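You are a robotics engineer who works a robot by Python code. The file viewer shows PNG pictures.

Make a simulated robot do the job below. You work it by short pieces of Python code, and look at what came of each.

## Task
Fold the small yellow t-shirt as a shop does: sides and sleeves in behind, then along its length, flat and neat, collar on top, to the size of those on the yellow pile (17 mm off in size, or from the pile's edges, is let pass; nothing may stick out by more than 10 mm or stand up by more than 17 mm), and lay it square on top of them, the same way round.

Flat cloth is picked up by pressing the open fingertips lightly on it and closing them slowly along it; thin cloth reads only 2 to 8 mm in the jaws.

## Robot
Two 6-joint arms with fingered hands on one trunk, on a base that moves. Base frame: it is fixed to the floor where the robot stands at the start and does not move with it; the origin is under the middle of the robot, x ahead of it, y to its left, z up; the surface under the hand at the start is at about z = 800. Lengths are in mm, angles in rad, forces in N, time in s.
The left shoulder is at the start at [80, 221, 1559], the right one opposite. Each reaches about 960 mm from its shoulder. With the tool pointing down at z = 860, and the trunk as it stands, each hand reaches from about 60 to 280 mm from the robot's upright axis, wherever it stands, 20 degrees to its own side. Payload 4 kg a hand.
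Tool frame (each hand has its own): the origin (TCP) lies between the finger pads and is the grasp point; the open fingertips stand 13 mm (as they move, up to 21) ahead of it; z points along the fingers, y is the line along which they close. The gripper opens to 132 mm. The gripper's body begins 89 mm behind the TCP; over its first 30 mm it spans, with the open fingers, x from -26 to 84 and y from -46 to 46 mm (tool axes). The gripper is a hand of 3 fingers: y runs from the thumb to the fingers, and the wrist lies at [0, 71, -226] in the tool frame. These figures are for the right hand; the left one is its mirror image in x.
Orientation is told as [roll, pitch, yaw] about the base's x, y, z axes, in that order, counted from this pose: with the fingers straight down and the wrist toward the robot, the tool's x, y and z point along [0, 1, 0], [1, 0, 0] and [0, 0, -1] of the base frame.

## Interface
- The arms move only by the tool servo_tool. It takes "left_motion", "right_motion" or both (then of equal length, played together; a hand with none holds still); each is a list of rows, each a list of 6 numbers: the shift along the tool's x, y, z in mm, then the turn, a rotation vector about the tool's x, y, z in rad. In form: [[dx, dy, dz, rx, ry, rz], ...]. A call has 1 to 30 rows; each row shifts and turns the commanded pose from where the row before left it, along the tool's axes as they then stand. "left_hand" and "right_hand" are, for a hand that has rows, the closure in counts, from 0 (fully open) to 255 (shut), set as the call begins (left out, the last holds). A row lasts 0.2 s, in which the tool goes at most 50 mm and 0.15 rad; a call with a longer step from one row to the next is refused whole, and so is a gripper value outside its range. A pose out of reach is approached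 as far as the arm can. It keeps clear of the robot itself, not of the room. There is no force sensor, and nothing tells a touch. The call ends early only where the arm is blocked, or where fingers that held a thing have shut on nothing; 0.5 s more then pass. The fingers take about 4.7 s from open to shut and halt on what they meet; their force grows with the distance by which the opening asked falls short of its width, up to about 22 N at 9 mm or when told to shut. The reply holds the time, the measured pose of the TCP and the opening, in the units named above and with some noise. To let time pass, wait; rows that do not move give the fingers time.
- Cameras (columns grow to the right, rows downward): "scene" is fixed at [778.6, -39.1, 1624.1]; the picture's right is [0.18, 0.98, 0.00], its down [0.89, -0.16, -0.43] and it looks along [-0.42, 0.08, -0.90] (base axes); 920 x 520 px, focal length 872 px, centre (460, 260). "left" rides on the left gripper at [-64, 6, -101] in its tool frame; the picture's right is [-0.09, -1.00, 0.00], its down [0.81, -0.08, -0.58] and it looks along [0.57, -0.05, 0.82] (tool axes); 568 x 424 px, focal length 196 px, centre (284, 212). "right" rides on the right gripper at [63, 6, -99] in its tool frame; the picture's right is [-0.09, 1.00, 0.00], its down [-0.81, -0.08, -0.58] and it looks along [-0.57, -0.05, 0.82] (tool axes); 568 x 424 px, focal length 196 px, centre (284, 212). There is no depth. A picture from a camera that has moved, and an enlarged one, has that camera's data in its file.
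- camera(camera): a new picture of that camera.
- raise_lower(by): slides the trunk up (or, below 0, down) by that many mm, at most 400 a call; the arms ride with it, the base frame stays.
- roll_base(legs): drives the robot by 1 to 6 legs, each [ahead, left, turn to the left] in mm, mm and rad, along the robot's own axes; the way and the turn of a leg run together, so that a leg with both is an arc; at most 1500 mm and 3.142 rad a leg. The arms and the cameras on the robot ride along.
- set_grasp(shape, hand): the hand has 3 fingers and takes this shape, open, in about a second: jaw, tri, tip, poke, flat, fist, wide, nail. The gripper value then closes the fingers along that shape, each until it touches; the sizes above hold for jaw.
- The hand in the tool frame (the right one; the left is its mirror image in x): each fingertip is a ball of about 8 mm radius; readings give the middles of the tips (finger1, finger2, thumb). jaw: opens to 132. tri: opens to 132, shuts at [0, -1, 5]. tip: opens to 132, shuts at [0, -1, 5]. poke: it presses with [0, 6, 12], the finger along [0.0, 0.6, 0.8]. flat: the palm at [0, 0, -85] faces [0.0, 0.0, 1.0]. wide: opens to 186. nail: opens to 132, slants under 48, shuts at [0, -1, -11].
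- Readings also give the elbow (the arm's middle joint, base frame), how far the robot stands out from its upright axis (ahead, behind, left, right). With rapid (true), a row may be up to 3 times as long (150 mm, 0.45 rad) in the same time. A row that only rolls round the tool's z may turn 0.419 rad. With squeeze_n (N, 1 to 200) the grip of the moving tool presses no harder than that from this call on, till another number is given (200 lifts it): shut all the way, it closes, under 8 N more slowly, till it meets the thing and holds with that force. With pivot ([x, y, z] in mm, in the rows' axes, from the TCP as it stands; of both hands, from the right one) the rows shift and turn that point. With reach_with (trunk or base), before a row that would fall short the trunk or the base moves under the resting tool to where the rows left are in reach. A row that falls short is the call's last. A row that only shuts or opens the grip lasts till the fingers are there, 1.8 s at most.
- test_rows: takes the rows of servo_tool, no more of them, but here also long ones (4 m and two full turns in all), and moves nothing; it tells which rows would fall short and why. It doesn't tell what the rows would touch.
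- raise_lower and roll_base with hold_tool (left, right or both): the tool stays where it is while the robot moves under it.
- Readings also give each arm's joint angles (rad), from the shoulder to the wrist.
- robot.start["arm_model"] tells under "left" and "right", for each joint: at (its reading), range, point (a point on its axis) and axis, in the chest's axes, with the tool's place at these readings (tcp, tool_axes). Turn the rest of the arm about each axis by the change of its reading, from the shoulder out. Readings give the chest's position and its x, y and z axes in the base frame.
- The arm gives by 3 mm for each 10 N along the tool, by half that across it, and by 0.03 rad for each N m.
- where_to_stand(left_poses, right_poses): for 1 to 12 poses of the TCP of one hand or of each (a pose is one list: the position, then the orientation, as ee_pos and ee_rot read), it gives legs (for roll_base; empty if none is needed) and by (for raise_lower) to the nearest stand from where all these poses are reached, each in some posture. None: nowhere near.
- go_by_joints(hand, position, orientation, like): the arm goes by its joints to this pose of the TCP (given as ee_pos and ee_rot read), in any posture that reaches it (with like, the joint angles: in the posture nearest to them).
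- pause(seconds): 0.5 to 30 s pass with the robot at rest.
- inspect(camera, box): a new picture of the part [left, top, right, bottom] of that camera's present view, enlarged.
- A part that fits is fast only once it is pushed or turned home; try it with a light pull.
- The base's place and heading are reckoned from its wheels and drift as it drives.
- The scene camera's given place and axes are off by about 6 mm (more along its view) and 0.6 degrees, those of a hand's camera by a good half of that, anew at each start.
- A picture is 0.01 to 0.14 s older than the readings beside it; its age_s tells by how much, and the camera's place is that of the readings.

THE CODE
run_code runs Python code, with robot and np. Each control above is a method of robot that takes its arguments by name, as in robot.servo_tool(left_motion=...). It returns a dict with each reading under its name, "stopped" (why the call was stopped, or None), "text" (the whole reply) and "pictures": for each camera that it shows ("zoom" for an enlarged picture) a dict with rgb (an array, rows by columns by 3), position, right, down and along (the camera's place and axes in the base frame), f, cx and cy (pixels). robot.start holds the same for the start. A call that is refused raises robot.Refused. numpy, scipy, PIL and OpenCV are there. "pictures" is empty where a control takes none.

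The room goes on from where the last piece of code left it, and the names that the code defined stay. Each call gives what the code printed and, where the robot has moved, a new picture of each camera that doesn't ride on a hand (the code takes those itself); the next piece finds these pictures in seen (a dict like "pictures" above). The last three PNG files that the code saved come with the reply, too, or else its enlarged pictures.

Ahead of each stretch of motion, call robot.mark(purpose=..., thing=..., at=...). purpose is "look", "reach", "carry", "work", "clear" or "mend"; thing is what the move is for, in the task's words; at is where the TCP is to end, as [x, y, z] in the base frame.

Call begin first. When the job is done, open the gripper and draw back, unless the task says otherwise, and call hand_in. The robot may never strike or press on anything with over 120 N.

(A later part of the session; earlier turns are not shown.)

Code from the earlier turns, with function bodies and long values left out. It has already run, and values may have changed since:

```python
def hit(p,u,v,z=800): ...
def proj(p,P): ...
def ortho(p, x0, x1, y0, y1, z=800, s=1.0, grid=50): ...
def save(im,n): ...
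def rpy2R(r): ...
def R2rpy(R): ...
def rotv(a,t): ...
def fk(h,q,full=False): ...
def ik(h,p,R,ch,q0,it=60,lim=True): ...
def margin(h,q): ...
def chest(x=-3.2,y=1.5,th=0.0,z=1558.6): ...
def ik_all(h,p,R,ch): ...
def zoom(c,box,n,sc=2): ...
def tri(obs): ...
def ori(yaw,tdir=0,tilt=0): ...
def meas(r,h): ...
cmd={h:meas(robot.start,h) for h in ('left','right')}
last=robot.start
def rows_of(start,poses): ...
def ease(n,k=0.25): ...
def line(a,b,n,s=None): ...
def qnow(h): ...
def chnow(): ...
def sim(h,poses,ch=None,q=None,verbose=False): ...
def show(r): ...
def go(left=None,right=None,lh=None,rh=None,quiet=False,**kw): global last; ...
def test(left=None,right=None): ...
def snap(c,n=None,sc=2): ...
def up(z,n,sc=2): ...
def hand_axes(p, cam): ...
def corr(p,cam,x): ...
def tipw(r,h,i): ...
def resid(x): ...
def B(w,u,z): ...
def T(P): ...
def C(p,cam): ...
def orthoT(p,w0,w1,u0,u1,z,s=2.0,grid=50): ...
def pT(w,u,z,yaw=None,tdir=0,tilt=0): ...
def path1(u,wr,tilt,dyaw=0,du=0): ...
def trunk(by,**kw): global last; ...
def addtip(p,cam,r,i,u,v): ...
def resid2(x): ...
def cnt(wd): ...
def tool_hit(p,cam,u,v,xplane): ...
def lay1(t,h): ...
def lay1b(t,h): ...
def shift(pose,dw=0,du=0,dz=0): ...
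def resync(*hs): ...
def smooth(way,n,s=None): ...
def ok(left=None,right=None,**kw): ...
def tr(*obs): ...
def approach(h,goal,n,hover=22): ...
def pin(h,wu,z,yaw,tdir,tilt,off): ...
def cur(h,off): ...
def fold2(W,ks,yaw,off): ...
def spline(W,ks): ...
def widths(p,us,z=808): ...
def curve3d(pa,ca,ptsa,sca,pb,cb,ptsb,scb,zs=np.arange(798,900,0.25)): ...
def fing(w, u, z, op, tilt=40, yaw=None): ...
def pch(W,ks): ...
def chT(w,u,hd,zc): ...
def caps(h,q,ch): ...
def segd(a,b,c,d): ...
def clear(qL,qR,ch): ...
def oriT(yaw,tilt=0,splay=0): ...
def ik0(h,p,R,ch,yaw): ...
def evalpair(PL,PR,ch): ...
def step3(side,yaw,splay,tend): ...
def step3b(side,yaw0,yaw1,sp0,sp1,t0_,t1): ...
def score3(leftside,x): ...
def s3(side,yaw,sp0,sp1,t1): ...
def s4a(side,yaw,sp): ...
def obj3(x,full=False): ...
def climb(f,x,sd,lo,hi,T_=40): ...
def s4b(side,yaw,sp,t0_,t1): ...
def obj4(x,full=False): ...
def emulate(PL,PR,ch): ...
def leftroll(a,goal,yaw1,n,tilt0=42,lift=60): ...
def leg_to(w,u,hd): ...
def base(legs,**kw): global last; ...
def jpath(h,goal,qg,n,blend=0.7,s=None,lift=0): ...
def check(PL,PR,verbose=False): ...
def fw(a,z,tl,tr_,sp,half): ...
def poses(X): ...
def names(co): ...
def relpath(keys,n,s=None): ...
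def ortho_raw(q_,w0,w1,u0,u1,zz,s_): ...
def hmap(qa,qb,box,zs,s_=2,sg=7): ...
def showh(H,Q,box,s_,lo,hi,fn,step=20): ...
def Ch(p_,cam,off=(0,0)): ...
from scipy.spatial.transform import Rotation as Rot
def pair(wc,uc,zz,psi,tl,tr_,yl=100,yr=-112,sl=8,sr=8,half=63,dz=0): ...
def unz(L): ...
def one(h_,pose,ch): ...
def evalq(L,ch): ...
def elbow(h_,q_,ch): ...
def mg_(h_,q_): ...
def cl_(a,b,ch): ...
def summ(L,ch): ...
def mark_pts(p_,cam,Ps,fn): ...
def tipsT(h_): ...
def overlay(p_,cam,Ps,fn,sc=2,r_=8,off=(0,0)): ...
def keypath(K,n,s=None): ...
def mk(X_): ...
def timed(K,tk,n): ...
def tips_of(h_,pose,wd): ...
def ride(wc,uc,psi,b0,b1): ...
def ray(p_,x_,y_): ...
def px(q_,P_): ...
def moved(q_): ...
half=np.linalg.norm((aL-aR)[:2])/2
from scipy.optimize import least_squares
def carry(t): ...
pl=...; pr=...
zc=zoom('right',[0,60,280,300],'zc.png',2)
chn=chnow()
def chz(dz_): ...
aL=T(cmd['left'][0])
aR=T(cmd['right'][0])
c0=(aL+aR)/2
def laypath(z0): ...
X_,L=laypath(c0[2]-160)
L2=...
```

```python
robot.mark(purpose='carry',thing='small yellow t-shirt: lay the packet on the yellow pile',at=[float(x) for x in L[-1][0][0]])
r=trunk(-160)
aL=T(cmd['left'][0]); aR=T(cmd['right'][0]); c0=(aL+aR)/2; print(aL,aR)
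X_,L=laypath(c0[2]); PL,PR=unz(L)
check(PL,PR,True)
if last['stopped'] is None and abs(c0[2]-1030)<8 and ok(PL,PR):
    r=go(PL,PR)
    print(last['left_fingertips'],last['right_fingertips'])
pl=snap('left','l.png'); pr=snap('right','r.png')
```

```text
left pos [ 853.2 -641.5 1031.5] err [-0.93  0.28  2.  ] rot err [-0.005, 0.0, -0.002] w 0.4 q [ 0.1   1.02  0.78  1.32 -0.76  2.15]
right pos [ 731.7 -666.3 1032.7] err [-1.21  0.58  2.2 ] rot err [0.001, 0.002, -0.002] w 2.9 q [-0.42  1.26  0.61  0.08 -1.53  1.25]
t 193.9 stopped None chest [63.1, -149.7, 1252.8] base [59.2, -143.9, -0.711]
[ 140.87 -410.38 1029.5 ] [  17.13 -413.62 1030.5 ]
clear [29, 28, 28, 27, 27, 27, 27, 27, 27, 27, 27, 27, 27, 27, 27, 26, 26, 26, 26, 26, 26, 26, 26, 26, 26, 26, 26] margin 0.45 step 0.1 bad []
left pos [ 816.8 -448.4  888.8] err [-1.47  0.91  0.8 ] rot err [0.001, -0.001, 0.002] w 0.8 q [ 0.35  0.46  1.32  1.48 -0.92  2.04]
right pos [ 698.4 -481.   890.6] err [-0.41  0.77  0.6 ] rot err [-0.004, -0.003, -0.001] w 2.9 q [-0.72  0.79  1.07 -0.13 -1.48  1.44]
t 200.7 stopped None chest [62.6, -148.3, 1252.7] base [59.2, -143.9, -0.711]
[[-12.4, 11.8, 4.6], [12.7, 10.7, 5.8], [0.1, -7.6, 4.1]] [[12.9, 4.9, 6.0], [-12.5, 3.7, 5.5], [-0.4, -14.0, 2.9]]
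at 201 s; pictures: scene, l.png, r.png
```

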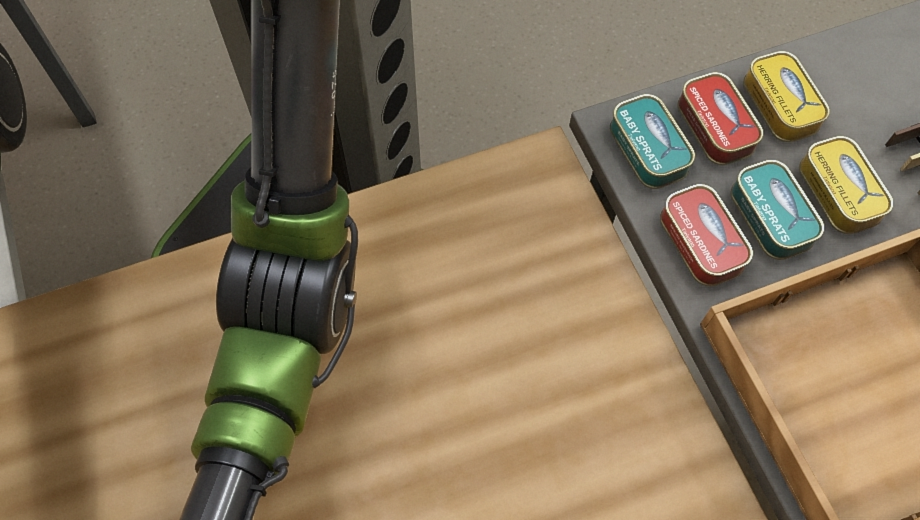

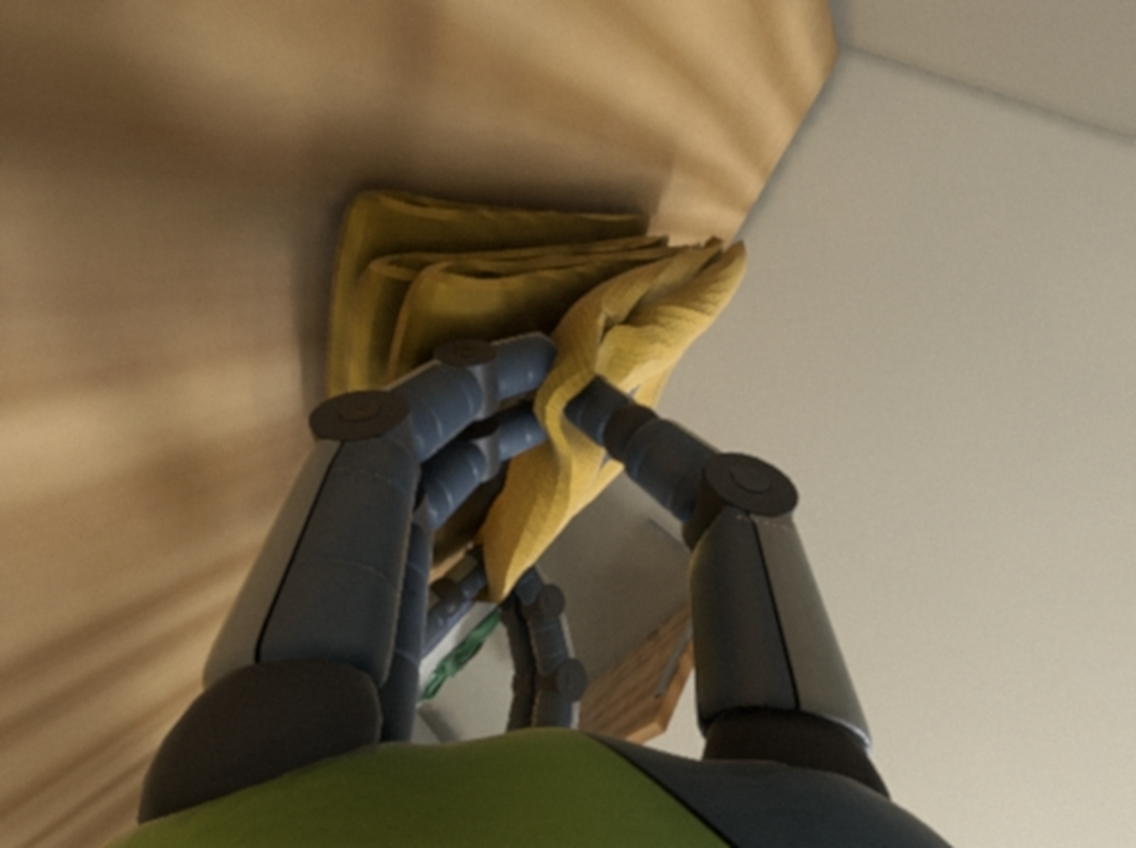

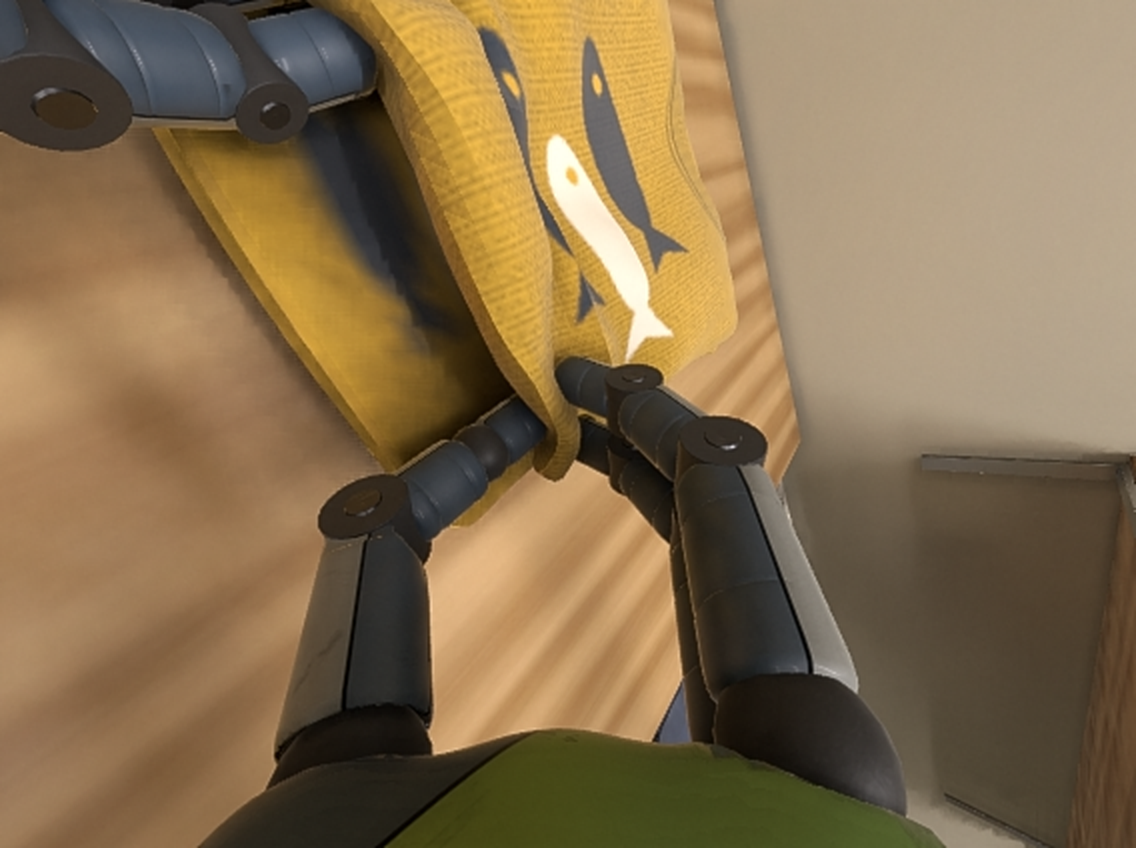

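```python
zc=zoom('right',[220,0,390,200],'zc.png',2)
zb=zoom('left',[240,85,390,245],'zb.png',2)
save(orthoT(C(zc,'right'),-40,200,-460,-180,880,3.5,25),'o1.png')
print(T(np.array(zc['position'])),T(np.array(zb['position'])))
print([np.round(t,1) for t in tipsT('left')+tipsT('right')])
```

```text
[  52.75 -153.44  974.9 ] [ 205.29 -121.65  926.9 ]
[array([ 147. , -209.1,  873.9]), array([ 123. , -213.2,  880.3]), array([ 140. , -221.2,  892.3]), array([  28. , -232.6,  895.2]), array([   4.5, -230.9,  885.6]), array([  20.3, -218. ,  878.6])]
at 201 s; pictures: zc.png, zb.png, o1.png
```

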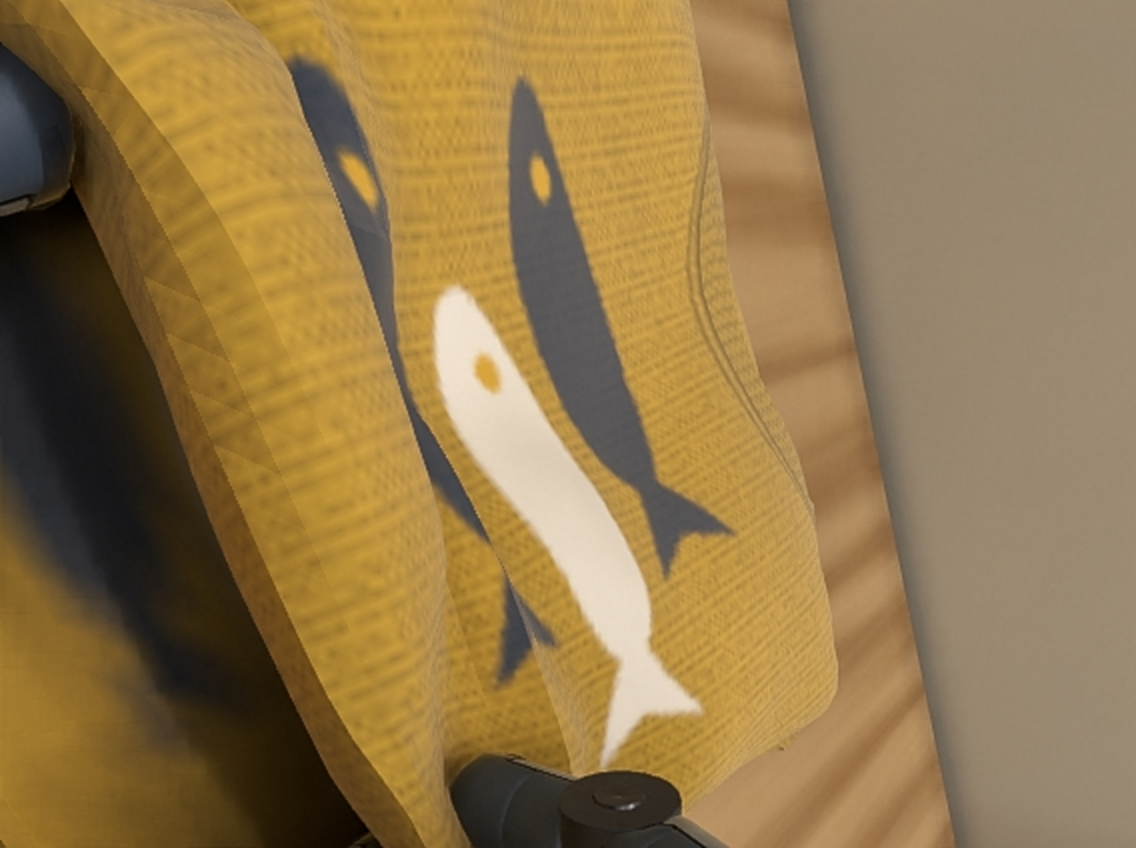

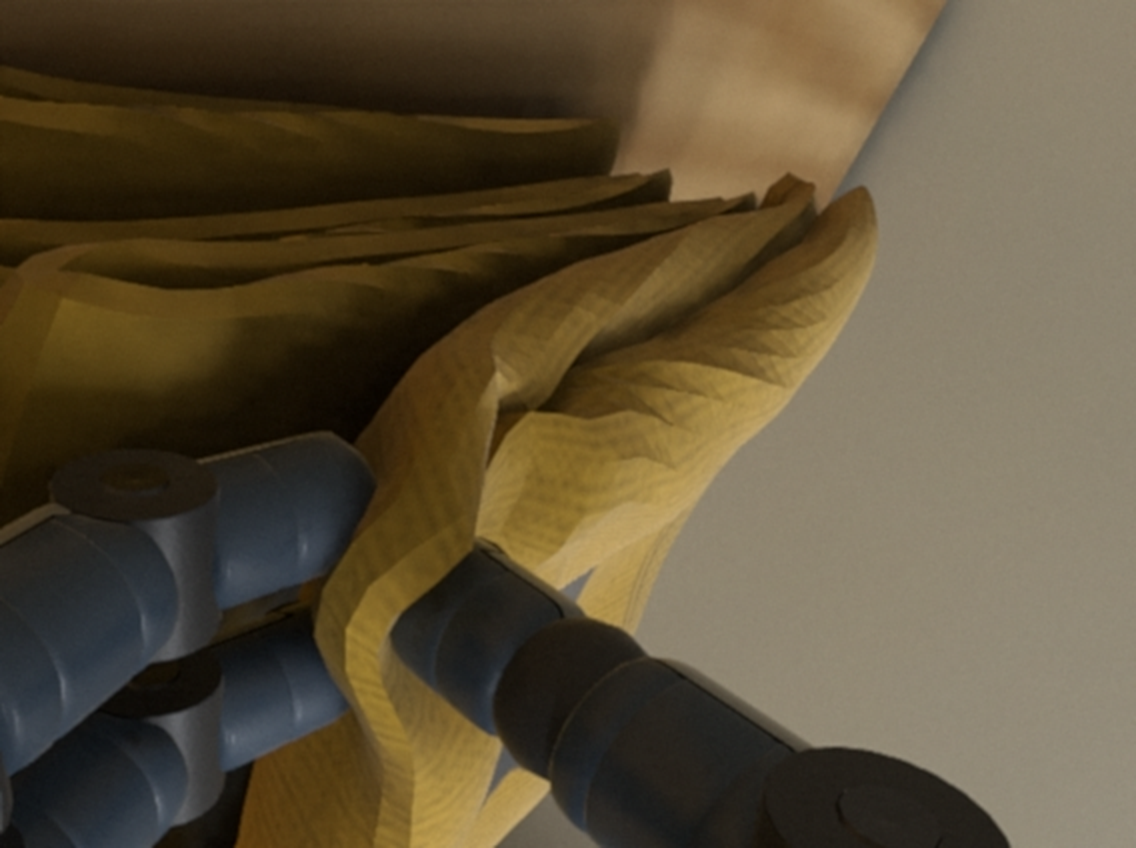

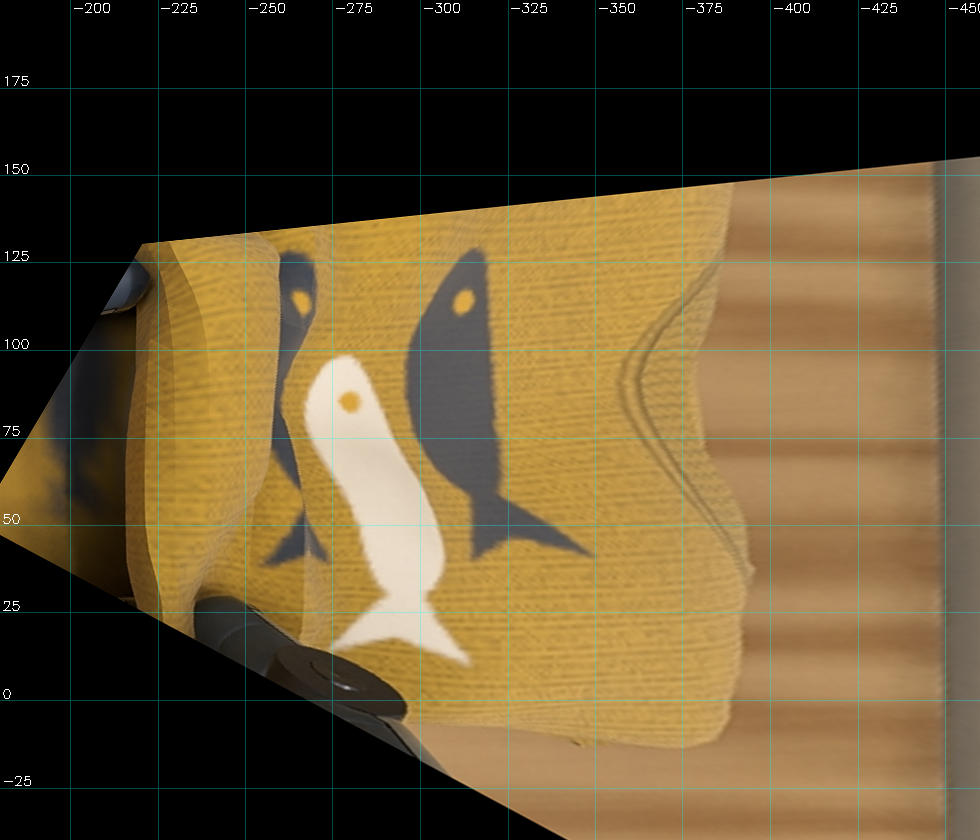

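```python
def at_u(p_,cam,x_,y_,uu):
    q_=C(p_,cam); o_=T(np.array(q_['position'])); e_=T(np.array(q_['position'])+ray(q_,x_,y_))-o_
    return np.round(o_+e_*(uu-o_[1])/e_[1],1)
for nm,x_,y_,us_ in (('our shoulder',863,186,(-400,-420)),('our shoulder top',877,225,(-390,-410)),('our hem',790,173,(-385,-405)),('pile top shoulder',752,193,(-378,)),('pile 2',668,170,(-378,)),('pile 3',600,120,(-378,)),('pile top fold corner',50,255,(-192,)),('our hem half edge',560,268,(-270,-290)),('our fold corner',420,355,(-220,-235)),('collar half corner',525,412,(-235,-250))):
    print(nm,[at_u(zb,'left',x_/2,y_/2,uu) for uu in us_])
for nm,x_,y_,us_ in (('near edge',690,800,(-280,-295)),('near edge',825,712,(-365,-390)),('hem bit',781,747,(-380,-405)),('collar seam',688,260,(-360,-372))):
    print(nm,[at_u(zc,'right',x_/2,y_/2,uu) for uu in us_])
q_=C(zc,'right')
for nm,hd_,t1,t2 in (('fish1',(521,77),(666,578),(735,532)),('white',(456,286),(604,763),(703,712)),('fish3',(293,58),(498,686),(555,643))):
    for zz in (874,878,882,886):
        A_=T(hit(q_,hd_[0]/2,hd_[1]/2,zz)); B_=(T(hit(q_,t1[0]/2,t1[1]/2,zz))+T(hit(q_,t2[0]/2,t2[1]/2,zz)))/2
        print(nm,zz,np.round(A_[:2]),np.round(B_[:2]),round(float(A_[0]-B_[0]),1))
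```

```text
our shoulder [array([ 181.8, -400. ,  870.6]), array([ 180. , -420. ,  866.4])]
our shoulder top [array([ 177.2, -390. ,  880.1]), array([ 175.1, -410. ,  876.3])]
our hem [array([ 178.7, -385. ,  858. ]), array([ 176.7, -405. ,  852.5])]
pile top shoulder [array([ 172.5, -378. ,  854.4])]
pile 2 [array([ 168.4, -378. ,  833.8])]
pile 3 [array([ 170.7, -378. ,  812.7])]
pile top fold corner [array([ 162.5, -192. ,  848.7])]
our hem half edge [array([ 165.9, -270. ,  865.7]), array([ 160.6, -290. ,  857.1])]
our fold corner [array([ 163.6, -220. ,  876.2]), array([ 157.3, -235. ,  868.1])]
collar half corner [array([ 158.7, -235. ,  884.5]), array([ 152.6, -250. ,  878.5])]
near edge [array([   3.4, -280. ,  893.1]), array([  -3. , -295. ,  882.9])]
near edge [array([ -11. , -365. ,  883.8]), array([ -19.1, -390. ,  872.4])]
hem bit [array([ -24.5, -380. ,  861.5]), array([ -33.5, -405. ,  848.4])]
collar seam [array([  98.6, -360. ,  879.8]), array([ 100.9, -372. ,  874. ])]
fish1 874 [ 134. -325.] [  40. -343.] 93.6
fish1 878 [ 131. -319.] [  41. -336.] 90.2
fish1 882 [ 128. -312.] [  41. -329.] 86.7
fish1 886 [ 125. -306.] [  42. -321.] 83.2
white 874 [ 101. -287.] [  10. -303.] 91.2
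white 878 [  99. -282.] [  12. -298.] 87.8
white 882 [  98. -277.] [  13. -292.] 84.5
white 886 [  96. -272.] [  15. -286.] 81.1
fish3 874 [ 132. -268.] [  38. -271.] 94.1
fish3 878 [ 130. -264.] [  39. -266.] 90.6
fish3 882 [ 127. -259.] [  40. -262.] 87.1
fish3 886 [ 124. -255.] [  40. -257.] 83.7
at 201 s; pictures: none, as the robot has not moved
```

```python
CAM={'left':([-64,6,-101],[-0.09,-1,0],[0.81,-0.08,-0.58],[0.57,-0.05,0.82]),'right':([63,6,-99],[-0.09,1,0],[-0.81,-0.08,-0.58],[-0.57,-0.05,0.82])}
def vcam(h_,pose):
    c_=CAM[h_]; return dict(position=pose[0]+pose[1]@np.array(c_[0],float),right=pose[1]@np.array(c_[1]),down=pose[1]@np.array(c_[2]),along=pose[1]@np.array(c_[3]),f=196,cx=284,cy=212)
corn=[(165,-185,875),(-8,-185,875),(180,-410,875),(-15,-410,875)]
for h_,w_,u_,zz,yw,tl,sp in (('right',40,-190,1040,-110,45,8),('right',60,-200,1060,-110,35,8),('right',60,-200,1060,-110,35,16),('right',50,-220,1060,-115,45,14),('left',170,-170,1040,102,40,-8),('left',185,-190,1060,102,40,-8),('left',185,-190,1060,95,40,0),('left',185,-220,1060,95,48,0)):
    ps_=(B(w_,u_,zz),oriT(yw,tl,sp)); q_=vcam(h_,ps_); qq=one(h_,ps_,chnow())
    print(h_,w_,u_,zz,yw,tl,sp,np.round(T(q_['position'])),[px(q_,c_).tolist() for c_ in corn],None if qq is None else round(mg_(h_,qq),2))
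```

```text
right 40 -190 1040 -110 45 8 [  83. -134. 1134.] [[129.0, 94.0], [223.0, 228.0], [279.0, 37.0], [323.0, 157.0]] 0.27
right 60 -200 1060 -110 35 8 [ 103. -161. 1162.] [[162.0, 113.0], [238.0, 227.0], [301.0, 42.0], [341.0, 161.0]] 0.31
right 60 -200 1060 -110 35 16 [  88. -159. 1166.] [[179.0, 129.0], [242.0, 241.0], [310.0, 72.0], [348.0, 180.0]] 0.29
right 50 -220 1060 -115 45 14 [  79. -165. 1160.] [[129.0, 145.0], [217.0, 258.0], [267.0, 79.0], [319.0, 182.0]] 0.33
left 170 -170 1040 102 40 -8 [ 245.  -97. 1098.] [[202.0, 99.0], [200.0, 212.0], [337.0, 103.0], [298.0, 190.0]] 0.45
left 185 -190 1060 102 40 -8 [ 260. -117. 1118.] [[176.0, 105.0], [183.0, 213.0], [318.0, 106.0], [284.0, 191.0]] 0.46
left 185 -190 1060 95 40 0 [ 248. -116. 1130.] [[179.0, 137.0], [192.0, 241.0], [310.0, 125.0], [290.0, 211.0]] 0.59
left 185 -220 1060 95 48 0 [ 248. -137. 1119.] [[121.0, 140.0], [155.0, 257.0], [278.0, 121.0], [264.0, 211.0]] 0.69
at 201 s; pictures: none, as the robot has not moved
```

```python
L=[pair(78-0.5*t,-220+24*t,889-8*t**1.3,5-0.5*t,54,53,102,-110,8,8,half,-1+0.3*t) for t in ease(6)]
PL,PR=unz(L)
eL,eR=T(PL[-1][0]),T(PR[-1][0])
def fit_ori(Rm,g_): return least_squares(lambda x:Rot.from_matrix(oriT(*x).T@Rm).as_rotvec(),g_).x
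oL=fit_ori(PL[-1][1],[102,54,-8]); oR=fit_ori(PR[-1][1],[-110,53,8]); print(oL,oR)
def kk(e_,o_,du,dz,dt=0): return [e_[0],e_[1]+du,e_[2]+dz,o_[0],o_[1]+dt,o_[2]]
KLk=[kk(eL,oL,0,0),kk(eL,oL,5,5),kk(eL,oL,22,6),kk(eL,oL,42,20,-2),[160,-152,970,101,45,-6],[182,-165,1040,100,40,-5]]
KRk=[kk(eR,oR,0,0),kk(eR,oR,5,5),kk(eR,oR,22,6),kk(eR,oR,42,20,-2),[33,-170,975,-110,42,8],[55,-195,1055,-110,35,8]]
tk=np.array([0,4,7,10,14.5,20.])
QL=mk(timed(KLk,tk,20)); QR=mk(timed(KRk,tk,20))
check(PL+QL,PR+QR,True)
if ok(PL+QL,PR+QR):
    robot.mark(purpose='carry',thing='small yellow t-shirt: lay the packet on the yellow pile',at=[float(x) for x in PL[-1][0]])
    r=go(PL,PR)
    robot.mark(purpose='clear',thing='small yellow t-shirt: let go on the pile',at=[float(x) for x in QL[-1][0]])
    r=go(QL,QR,lh=cnt(22),rh=cnt(22))
    pl=snap('left','l.png'); pr=snap('right','r.png')
```

```text
[104.65  54.29  -4.35] [-107.24   52.53   11.58]
clear [26, 26, 26, 26, 26, 26, 26, 26, 26, 26, 26, 26, 26, 26, 26, 26, 27, 29, 32, 34, 37, 39, 41, 42, 44, 44] margin 0.29 step 0.06 bad []
left pos [ 812.3 -425.5  882.4] err [-1.36  0.8   2.1 ] rot err [-0.0, -0.002, 0.004] w 0.7 q [ 0.39  0.43  1.35  1.49 -0.96  2.03]
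right pos [ 694.2 -458.3  883.1] err [ 0.28 -0.59  1.4 ] rot err [-0.006, -0.002, -0.003] w 2.9 q [-0.76  0.78  1.07 -0.15 -1.47  1.49]
t 202.7 stopped None chest [62.2, -148.2, 1252.8] base [59.2, -144.0, -0.711]
left pos [ 850.8 -392.8 1039.5] err [-0.35  0.19 -0.5 ] rot err [-0.002, 0.001, -0.002] w 22.4 q [ 0.43  0.73  1.46  1.11 -1.29  2.49]
right pos [ 731.6 -444.2 1055.9] err [0.13 0.81 0.9 ] rot err [-0.001, -0.002, -0.0] w 22.4 q [-0.69  1.2   0.84  0.14 -1.73  1.61]
t 208.6 stopped None chest [63.4, -148.3, 1252.7] base [59.2, -143.9, -0.711]
at 209 s; pictures: scene, l.png, r.png
```

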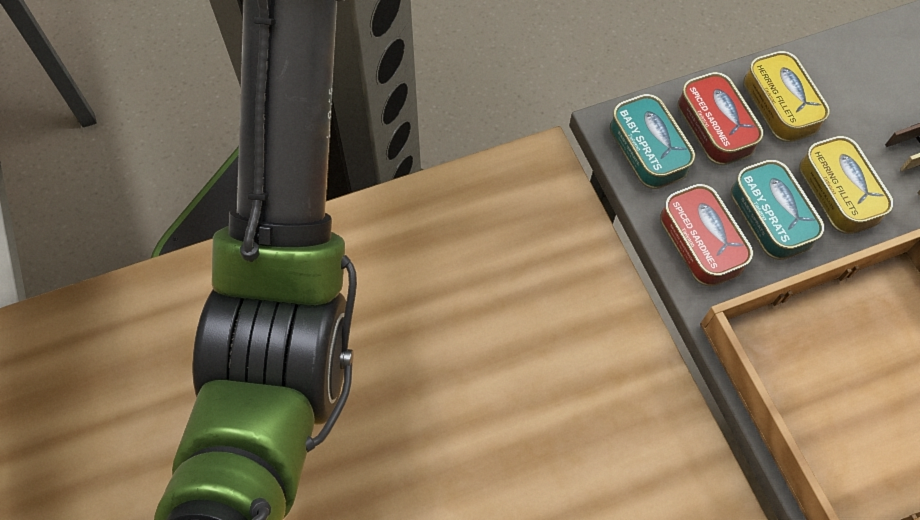

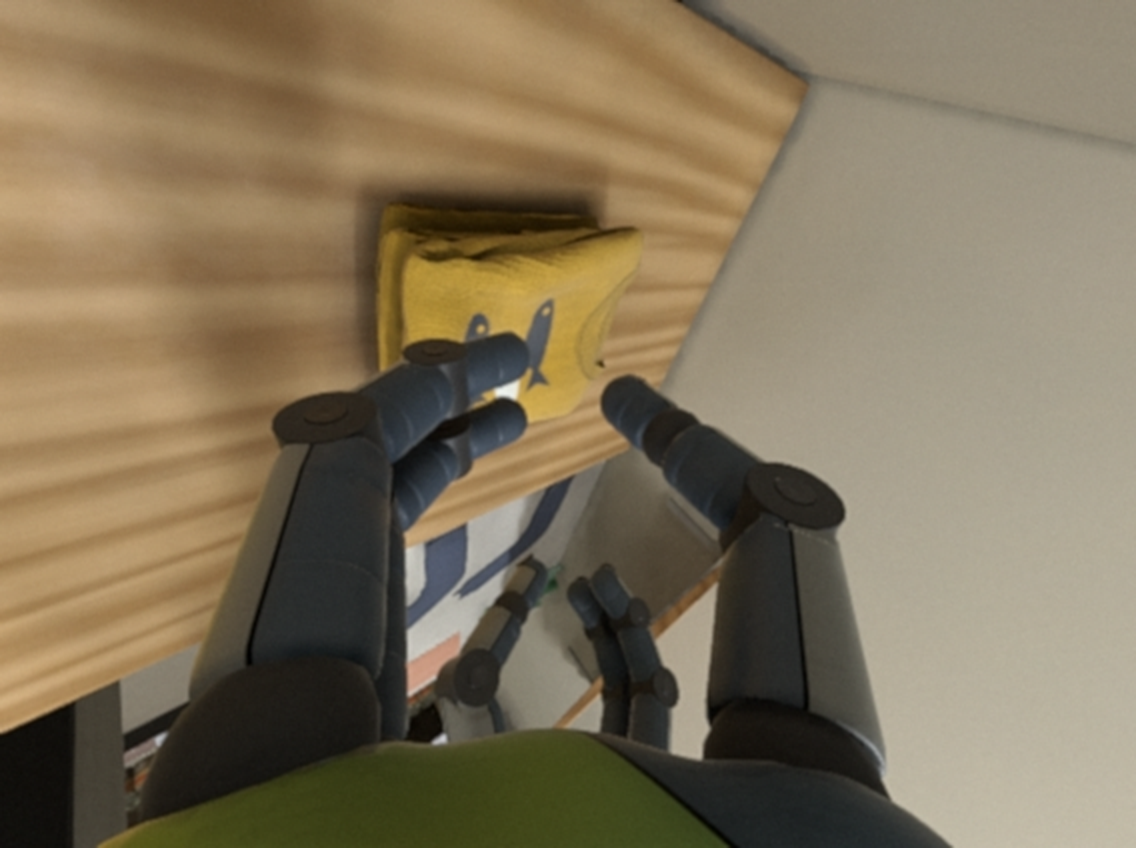

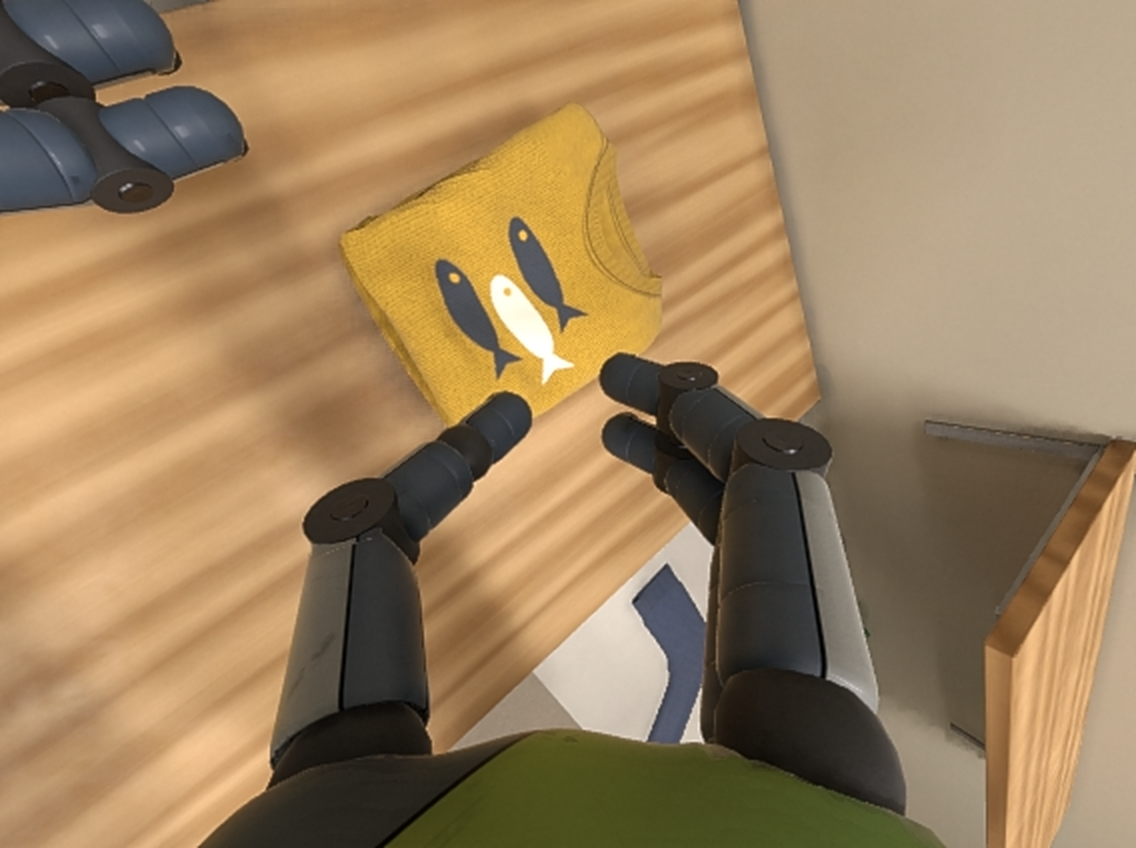

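```python
zc=zoom('right',[160,40,345,225],'zc.png',2)
zb=zoom('left',[180,90,335,220],'zb.png',2)
save(orthoT(C(zc,'right'),-50,210,-460,-160,875,3.5,25),'o1.png')
print(T(np.array(zc['position'])),T(np.array(zb['position'])))
```

```text
[  98.04 -156.4  1157.4 ] [ 252.8   -90.26 1100.9 ]
at 209 s; pictures: zc.png, zb.png, o1.png
```

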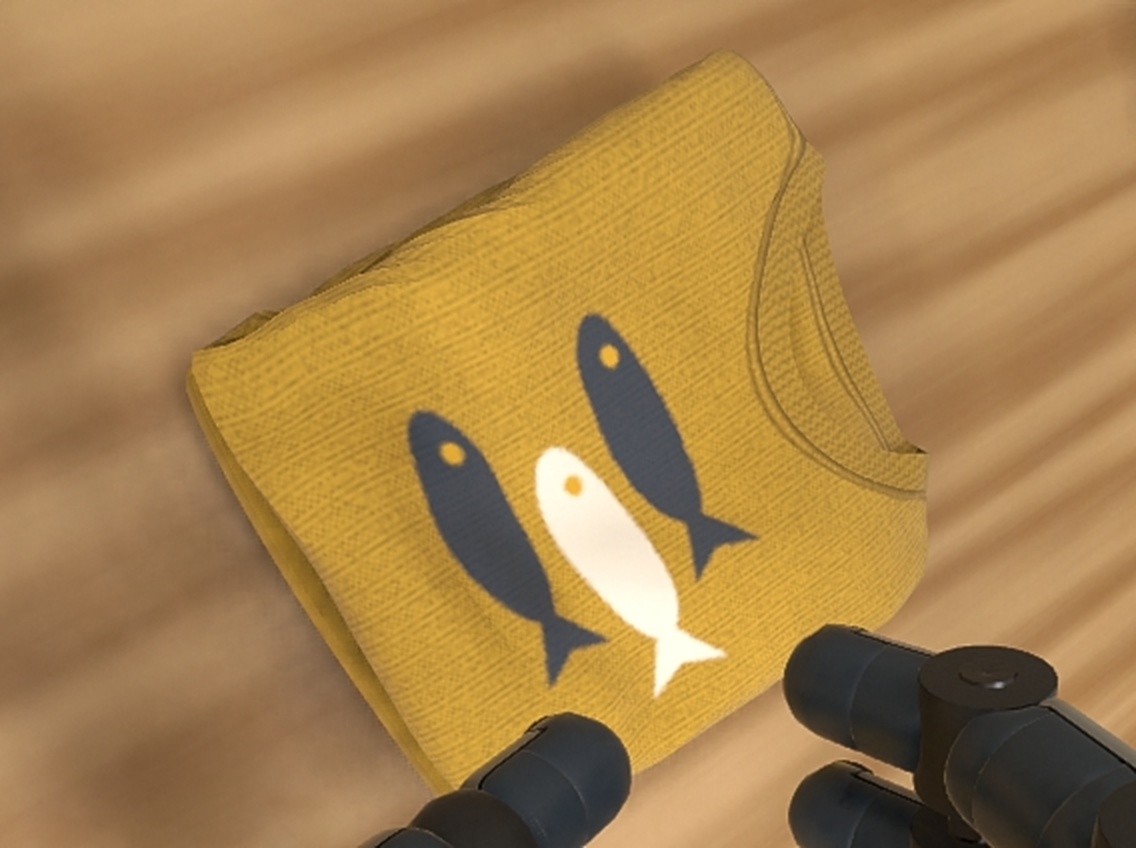

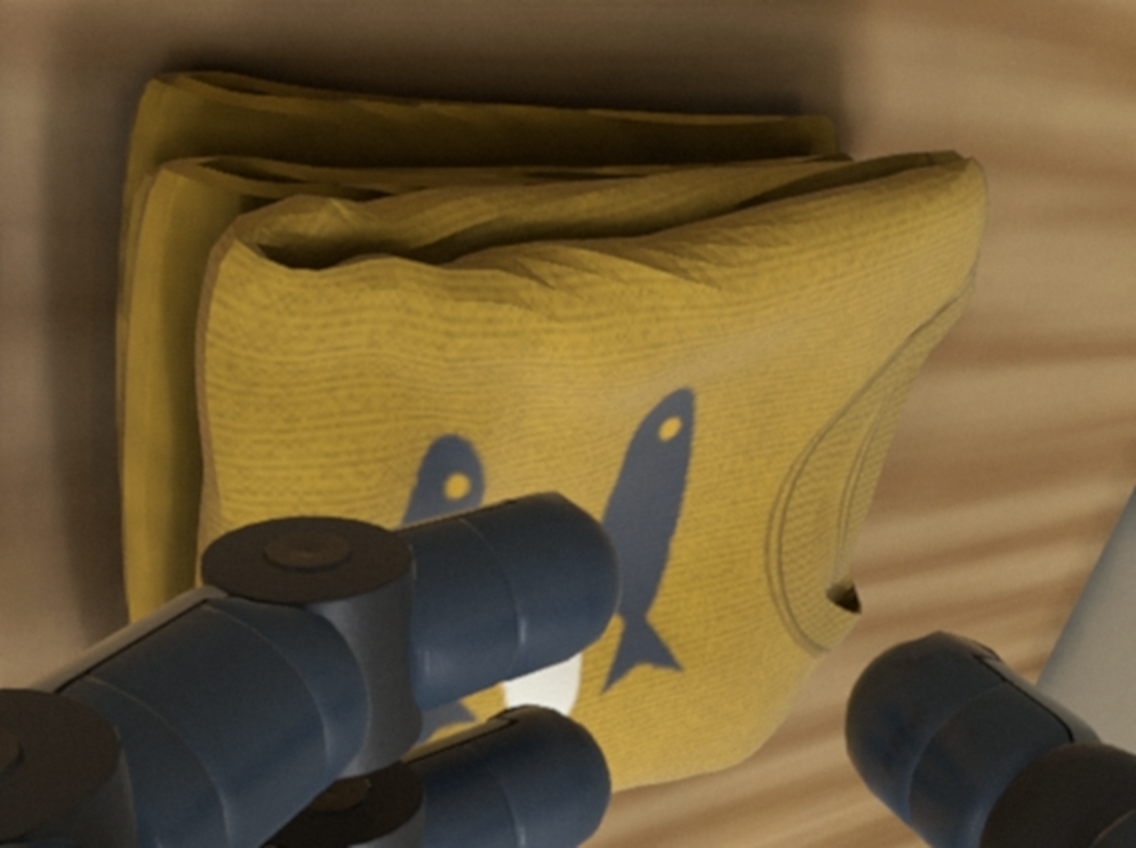

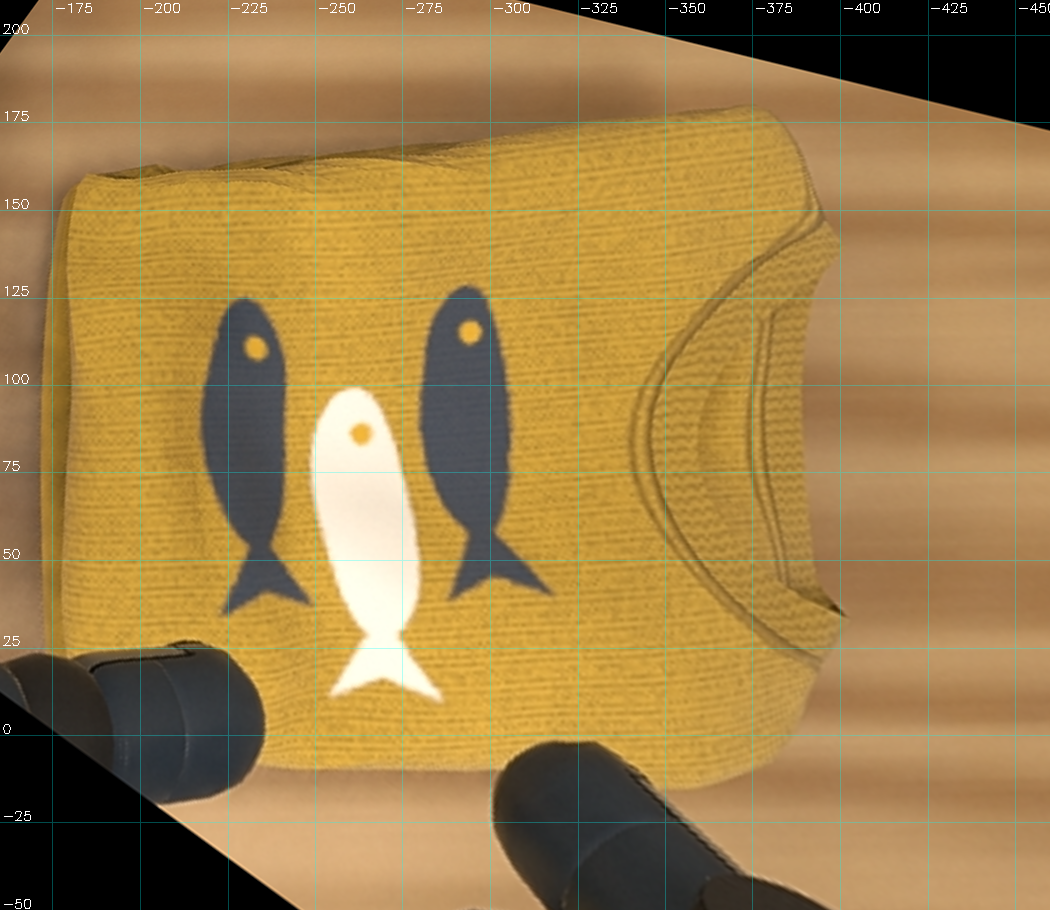

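```python
F=[('eye1',(609,355),(670,428)),('head1',(590,313),(686,388)),('eye3',(452,453),(457,486)),('head3',(418,410),(455,434)),('tail1a',(697,581),(601,694)),('tail1b',(755,537),(682,671)),('tail3b',(607,638),(475,718)),
('tip near',(927,455),(860,612)),('seam near',(925,497),(830,651)),('neck V near',(893,451),(827,596)),('seam far',(803,143),(975,285)),('shoulder far',(725,50),(972,160)),('fold far',(195,352),(235,235)),('hem half corner',(268,312),(325,200))]
for nm,a_,b_ in F: print(nm,*tr((zc,'right',*a_),(zb,'left',*b_)))
zs_=np.arange(835,910,0.25)
print('collar seam');curve3d(zc,'right',[(790,170),(768,215),(753,280),(748,340),(760,395),(790,440),(840,472),(890,492)],2,zb,'left',[(960,295),(915,330),(870,385),(820,430),(785,480),(768,535),(772,590),(795,635),(822,655)],2,zs_)
print('fold edge');curve3d(zc,'right',[(192,372),(225,440),(280,520),(330,595),(380,685),(440,770)],2,zb,'left',[(225,240),(205,280),(197,350),(200,420),(202,480),(197,550)],2,zs_)
box=(-30,195,-430,-165)
H,Q=hmap(C(zc,'right'),C(zb,'left'),box,np.arange(840,910,0.5),2,7)
showh(H,Q,box,2,850,900,'h.png')
```

```text
eye1 [ 115.7 -292.7  879.2] [0.4 0.4]
head1 [ 128.3 -291.1  882.9] [0.5 0.5]
eye3 [ 110.7 -230.1  886.3] [0.1 0.1]
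head3 [ 124.3 -227.   887.8] [0. 0.]
tail1a [  42.5 -281.5  890.5] [0.4 0.4]
tail1b [  45.3 -307.7  892.1] [0.7 0.7]
tail3b [  41.  -245.1  886.6] [0. 0.]
tip near [  32.8 -405.1  871.5] [0.8 0.8]
seam near [  18.9 -396.1  872.5] [0.4 0.4]
neck V near [  39.8 -391.6  867.6] [0.7 0.7]
seam far [ 148.3 -397.2  872.7] [1.2 1.2]
shoulder far [ 180.9 -380.9  870.2] [0.3 0.3]
fold far [ 160.1 -185.1  875.7] [0.2 0.2]
hem half corner [ 163.4 -207.7  865.5] [1.5 1.5]
collar seam
[ 141.6 -385.9  874. ] 0.1
[ 131.8 -367.4  879. ] 0.1
[ 116.2 -351.9  880. ] 0.2
[ 100.5 -341.7  879.5] 0.1
[  83.5 -335.5  883.2] 0.1
[  66.6 -335.5  890. ] 2.0
[  41.9 -372.5  858. ] 0.0
[  29.1 -377.7  876.2] 0.0
fold edge
[ 156.4 -181.7  875.8] 0.1
[ 139.3 -179.4  873. ] 0.0
[ 115.6 -179.9  873. ] 0.1
[  91.7 -180.3  869.8] 0.1
[  57.  -180.7  835. ] 35.1
[  20.4 -181.7  835. ] 83.6
at 209 s; pictures: h.png
```

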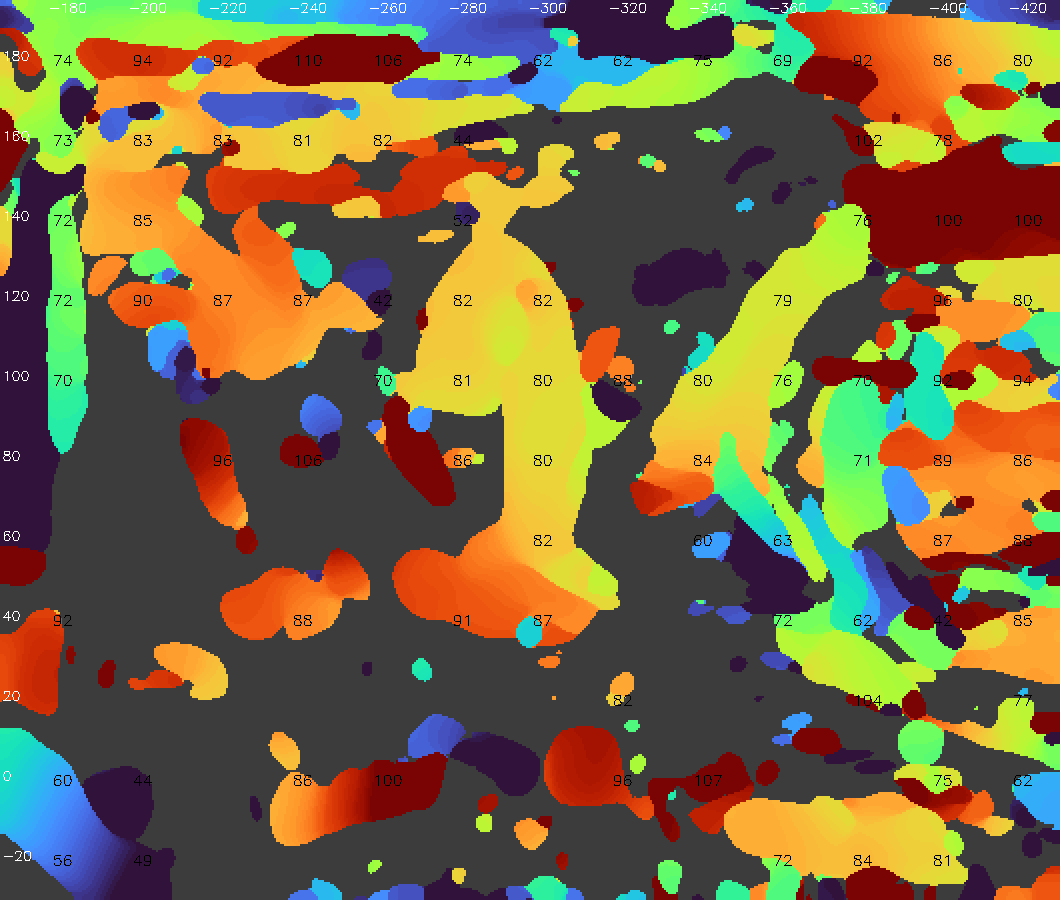

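```python
print('near silhouettes');curve3d(zc,'right',[(927,520),(927,570),(910,600),(880,625),(785,675),(700,730),(634,769)],2,zb,'left',[(822,657),(790,705),(760,750),(720,775),(660,785),(615,790)],2,zs_)
for x_,y_ in [(822,657),(790,705),(760,750),(720,775),(660,785),(615,790)]:
    print('left sil',[np.round(T(hit(C(zb,'left'),x_/2,y_/2,zz))).tolist() for zz in (880,890,900)])
for x_,y_ in [(927,520),(927,570),(910,600),(880,625),(785,675),(700,730),(634,769)]:
    print('right sil',[np.round(T(hit(C(zc,'right'),x_/2,y_/2,zz))).tolist() for zz in (865,875,885)])
# the pile in the left picture: far corners of shirts 1 and 2 from below
for nm,x_,y_,w_ in (('bottom fold',165,75,163),('bottom shoulder',830,118,170),('second fold',185,160,163),('second shoulder',845,156,169)):
    q_=C(zb,'left'); o_=T(np.array(q_['position'])); e_=T(np.array(q_['position'])+ray(q_,x_/2,y_/2))-o_
    print(nm,np.round(o_+e_*(w_-o_[0])/e_[0],1))
```

```text
near silhouettes
[   9.4 -395.2  869.8] 0.1
[  -7.9 -385.3  871.8] 0.1
[ -10.1 -364.3  882.5] 0.1
[  -9.5 -343.6  887.8] 0.1
[  -5.6 -299.6  884.8] 4.2
[   0.3 -255.4  897.2] 60.5
[   6.8 -225.2  909.8] 103.1
left sil [[25.0, -384.0, 880.0], [35.0, -371.0, 890.0], [45.0, -358.0, 900.0]]
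left sil [[6.0, -376.0, 880.0], [17.0, -364.0, 890.0], [28.0, -351.0, 900.0]]
left sil [[-12.0, -369.0, 880.0], [-1.0, -357.0, 890.0], [11.0, -344.0, 900.0]]
left sil [[-19.0, -353.0, 880.0], [-7.0, -342.0, 890.0], [5.0, -330.0, 900.0]]
left sil [[-15.0, -326.0, 880.0], [-3.0, -316.0, 890.0], [9.0, -305.0, 900.0]]
left sil [[-11.0, -307.0, 880.0], [1.0, -297.0, 890.0], [13.0, -288.0, 900.0]]
right sil [[8.0, -399.0, 865.0], [11.0, -391.0, 875.0], [14.0, -383.0, 885.0]]
right sil [[-10.0, -391.0, 865.0], [-7.0, -383.0, 875.0], [-3.0, -375.0, 885.0]]
right sil [[-17.0, -377.0, 865.0], [-13.0, -370.0, 875.0], [-9.0, -362.0, 885.0]]
right sil [[-19.0, -359.0, 865.0], [-15.0, -352.0, 875.0], [-11.0, -346.0, 885.0]]
right sil [[-13.0, -310.0, 865.0], [-9.0, -305.0, 875.0], [-5.0, -299.0, 885.0]]
right sil [[-12.0, -267.0, 865.0], [-8.0, -264.0, 875.0], [-4.0, -260.0, 885.0]]
right sil [[-10.0, -237.0, 865.0], [-6.0, -235.0, 875.0], [-3.0, -232.0, 885.0]]
bottom fold [ 163.  -200.6  800.6]
bottom shoulder [ 170.  -389.4  807.7]
second fold [ 163.  -186.4  849. ]
second shoulder [ 169.  -369.7  836.8]
at 209 s; pictures: none, as the robot has not moved
```

```python
corn=[(165,-185,875),(-10,-185,865),(180,-400,875),(-25,-400,860),(-20,-300,810)]
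for h_,w_,u_,zz,yw,tl,sp in (('right',-40,-250,1000,-110,35,28),('right',-50,-260,1010,-105,25,30),('right',-60,-250,1000,-100,30,35),('right',-30,-260,1010,-100,25,25),('right',-60,-270,980,-95,25,38),('right',-70,-270,980,-90,20,40)):
    ps_=(B(w_,u_,zz),oriT(yw,tl,sp)); q_=vcam(h_,ps_); qq,e_=ik(h_,ps_[0],ps_[1],chnow(),qnow(h_))
    print(h_,w_,u_,zz,yw,tl,sp,np.round(T(q_['position'])),[px(q_,c_).tolist() for c_ in corn],round(e_,4),round(mg_(h_,qq),2),np.round(qq,2))
```

```text
right -40 -250 1000 -110 35 28 [ -36. -207. 1109.] [[106.0, 50.0], [180.0, 212.0], [285.0, 26.0], [332.0, 167.0], [263.0, 192.0]] 0.0 0.21 [-0.49  0.7   1.61  0.39 -1.8   1.34]
right -50 -260 1010 -105 25 30 [ -48. -231. 1124.] [[134.0, 46.0], [188.0, 196.0], [304.0, 18.0], [341.0, 164.0], [271.0, 185.0]] 0.0 0.13 [-0.4   0.75  1.57  0.59 -1.88  1.33]
right -60 -250 1000 -100 30 35 [ -67. -207. 1109.] [[144.0, 28.0], [179.0, 186.0], [311.0, 38.0], [336.0, 174.0], [265.0, 188.0]] 0.0 0.12 [-0.42  0.66  1.69  0.53 -1.88  1.17]
right -30 -260 1010 -100 25 25 [ -17. -226. 1122.] [[125.0, 28.0], [183.0, 198.0], [313.0, 12.0], [338.0, 171.0], [267.0, 185.0]] 0.0 0.08 [-0.44  0.85  1.41  0.51 -1.93  1.3 ]
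right -60 -270 980 -95 25 38 [ -72. -231. 1090.] [[143.0, 10.0], [163.0, 179.0], [323.0, 34.0], [340.0, 180.0], [262.0, 190.0]] 0.0 0.13 [-0.36  0.66  1.61  0.62 -1.87  1.05]
right -70 -270 980 -90 20 40 [ -85. -236. 1091.] [[166.0, 6.0], [171.0, 165.0], [338.0, 36.0], [346.0, 180.0], [268.0, 185.0]] 0.0001 0.08 [-0.32  0.65  1.61  0.7  -1.92  1.  ]
at 209 s; pictures: none, as the robot has not moved
```

```python
corn=[(165,-185,875),(-10,-185,865),(180,-400,875),(-25,-400,860),(-20,-300,860),(-20,-300,810)]
for h_,w_,u_,zz,yw,tl,sp in (('right',-70,-260,980,-100,30,20),('right',-80,-260,980,-100,30,25),('right',-90,-270,970,-95,30,25),('right',-70,-270,980,-95,25,15),('right',-60,-270,980,-100,25,12),('right',-100,-280,950,-95,30,30)):
    ps_=(B(w_,u_,zz),oriT(yw,tl,sp)); q_=vcam(h_,ps_); qq,e_=ik(h_,ps_[0],ps_[1],chnow(),qnow(h_))
    print(h_,w_,u_,zz,yw,tl,sp,np.round(T(q_['position'])),[px(q_,c_).tolist() for c_ in corn],round(e_,4),round(mg_(h_,qq),2),np.round(qq,2))
```

```text
right -70 -260 980 -100 30 20 [ -47. -218. 1087.] [[32.0, -112.0], [145.0, 155.0], [303.0, -79.0], [331.0, 131.0], [262.0, 142.0], [251.0, 149.0]] 0.0 0.02 [-0.46  0.74  1.54  0.38 -1.99  1.3 ]
right -80 -260 980 -100 30 25 [ -67. -217. 1088.] [[65.0, -83.0], [148.0, 151.0], [304.0, -51.0], [331.0, 135.0], [263.0, 143.0], [252.0, 152.0]] 0.0 0.04 [-0.43  0.68  1.64  0.44 -1.97  1.25]
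right -90 -270 970 -95 30 25 [ -75. -222. 1076.] [[40.0, -163.0], [124.0, 124.0], [313.0, -71.0], [328.0, 130.0], [255.0, 131.0], [244.0, 141.0]] 0.0 -0.01 [-0.42  0.67  1.63  0.42 -2.01  1.15]
right -70 -270 980 -95 25 15 [ -36. -233. 1086.] [[-5.0, -201.0], [136.0, 137.0], [327.0, -139.0], [336.0, 121.0], [260.0, 129.0], [250.0, 134.0]] 0.0549 -0.02 [-0.44  0.84  1.39  0.42 -2.03  1.29]
right -60 -270 980 -100 25 12 [ -21. -239. 1086.] [[-34.0, -162.0], [141.0, 157.0], [306.0, -161.0], [336.0, 118.0], [260.0, 135.0], [251.0, 138.0]] 0.0 -0.01 [-0.45  0.87  1.32  0.41 -2.02  1.38]
right -100 -280 950 -95 30 30 [ -96. -232. 1057.] [[39.0, -177.0], [106.0, 109.0], [315.0, -68.0], [331.0, 129.0], [253.0, 125.0], [242.0, 140.0]] 0.0 0.06 [-0.37  0.59  1.68  0.47 -1.95  1.06]
at 209 s; pictures: none, as the robot has not moved
```

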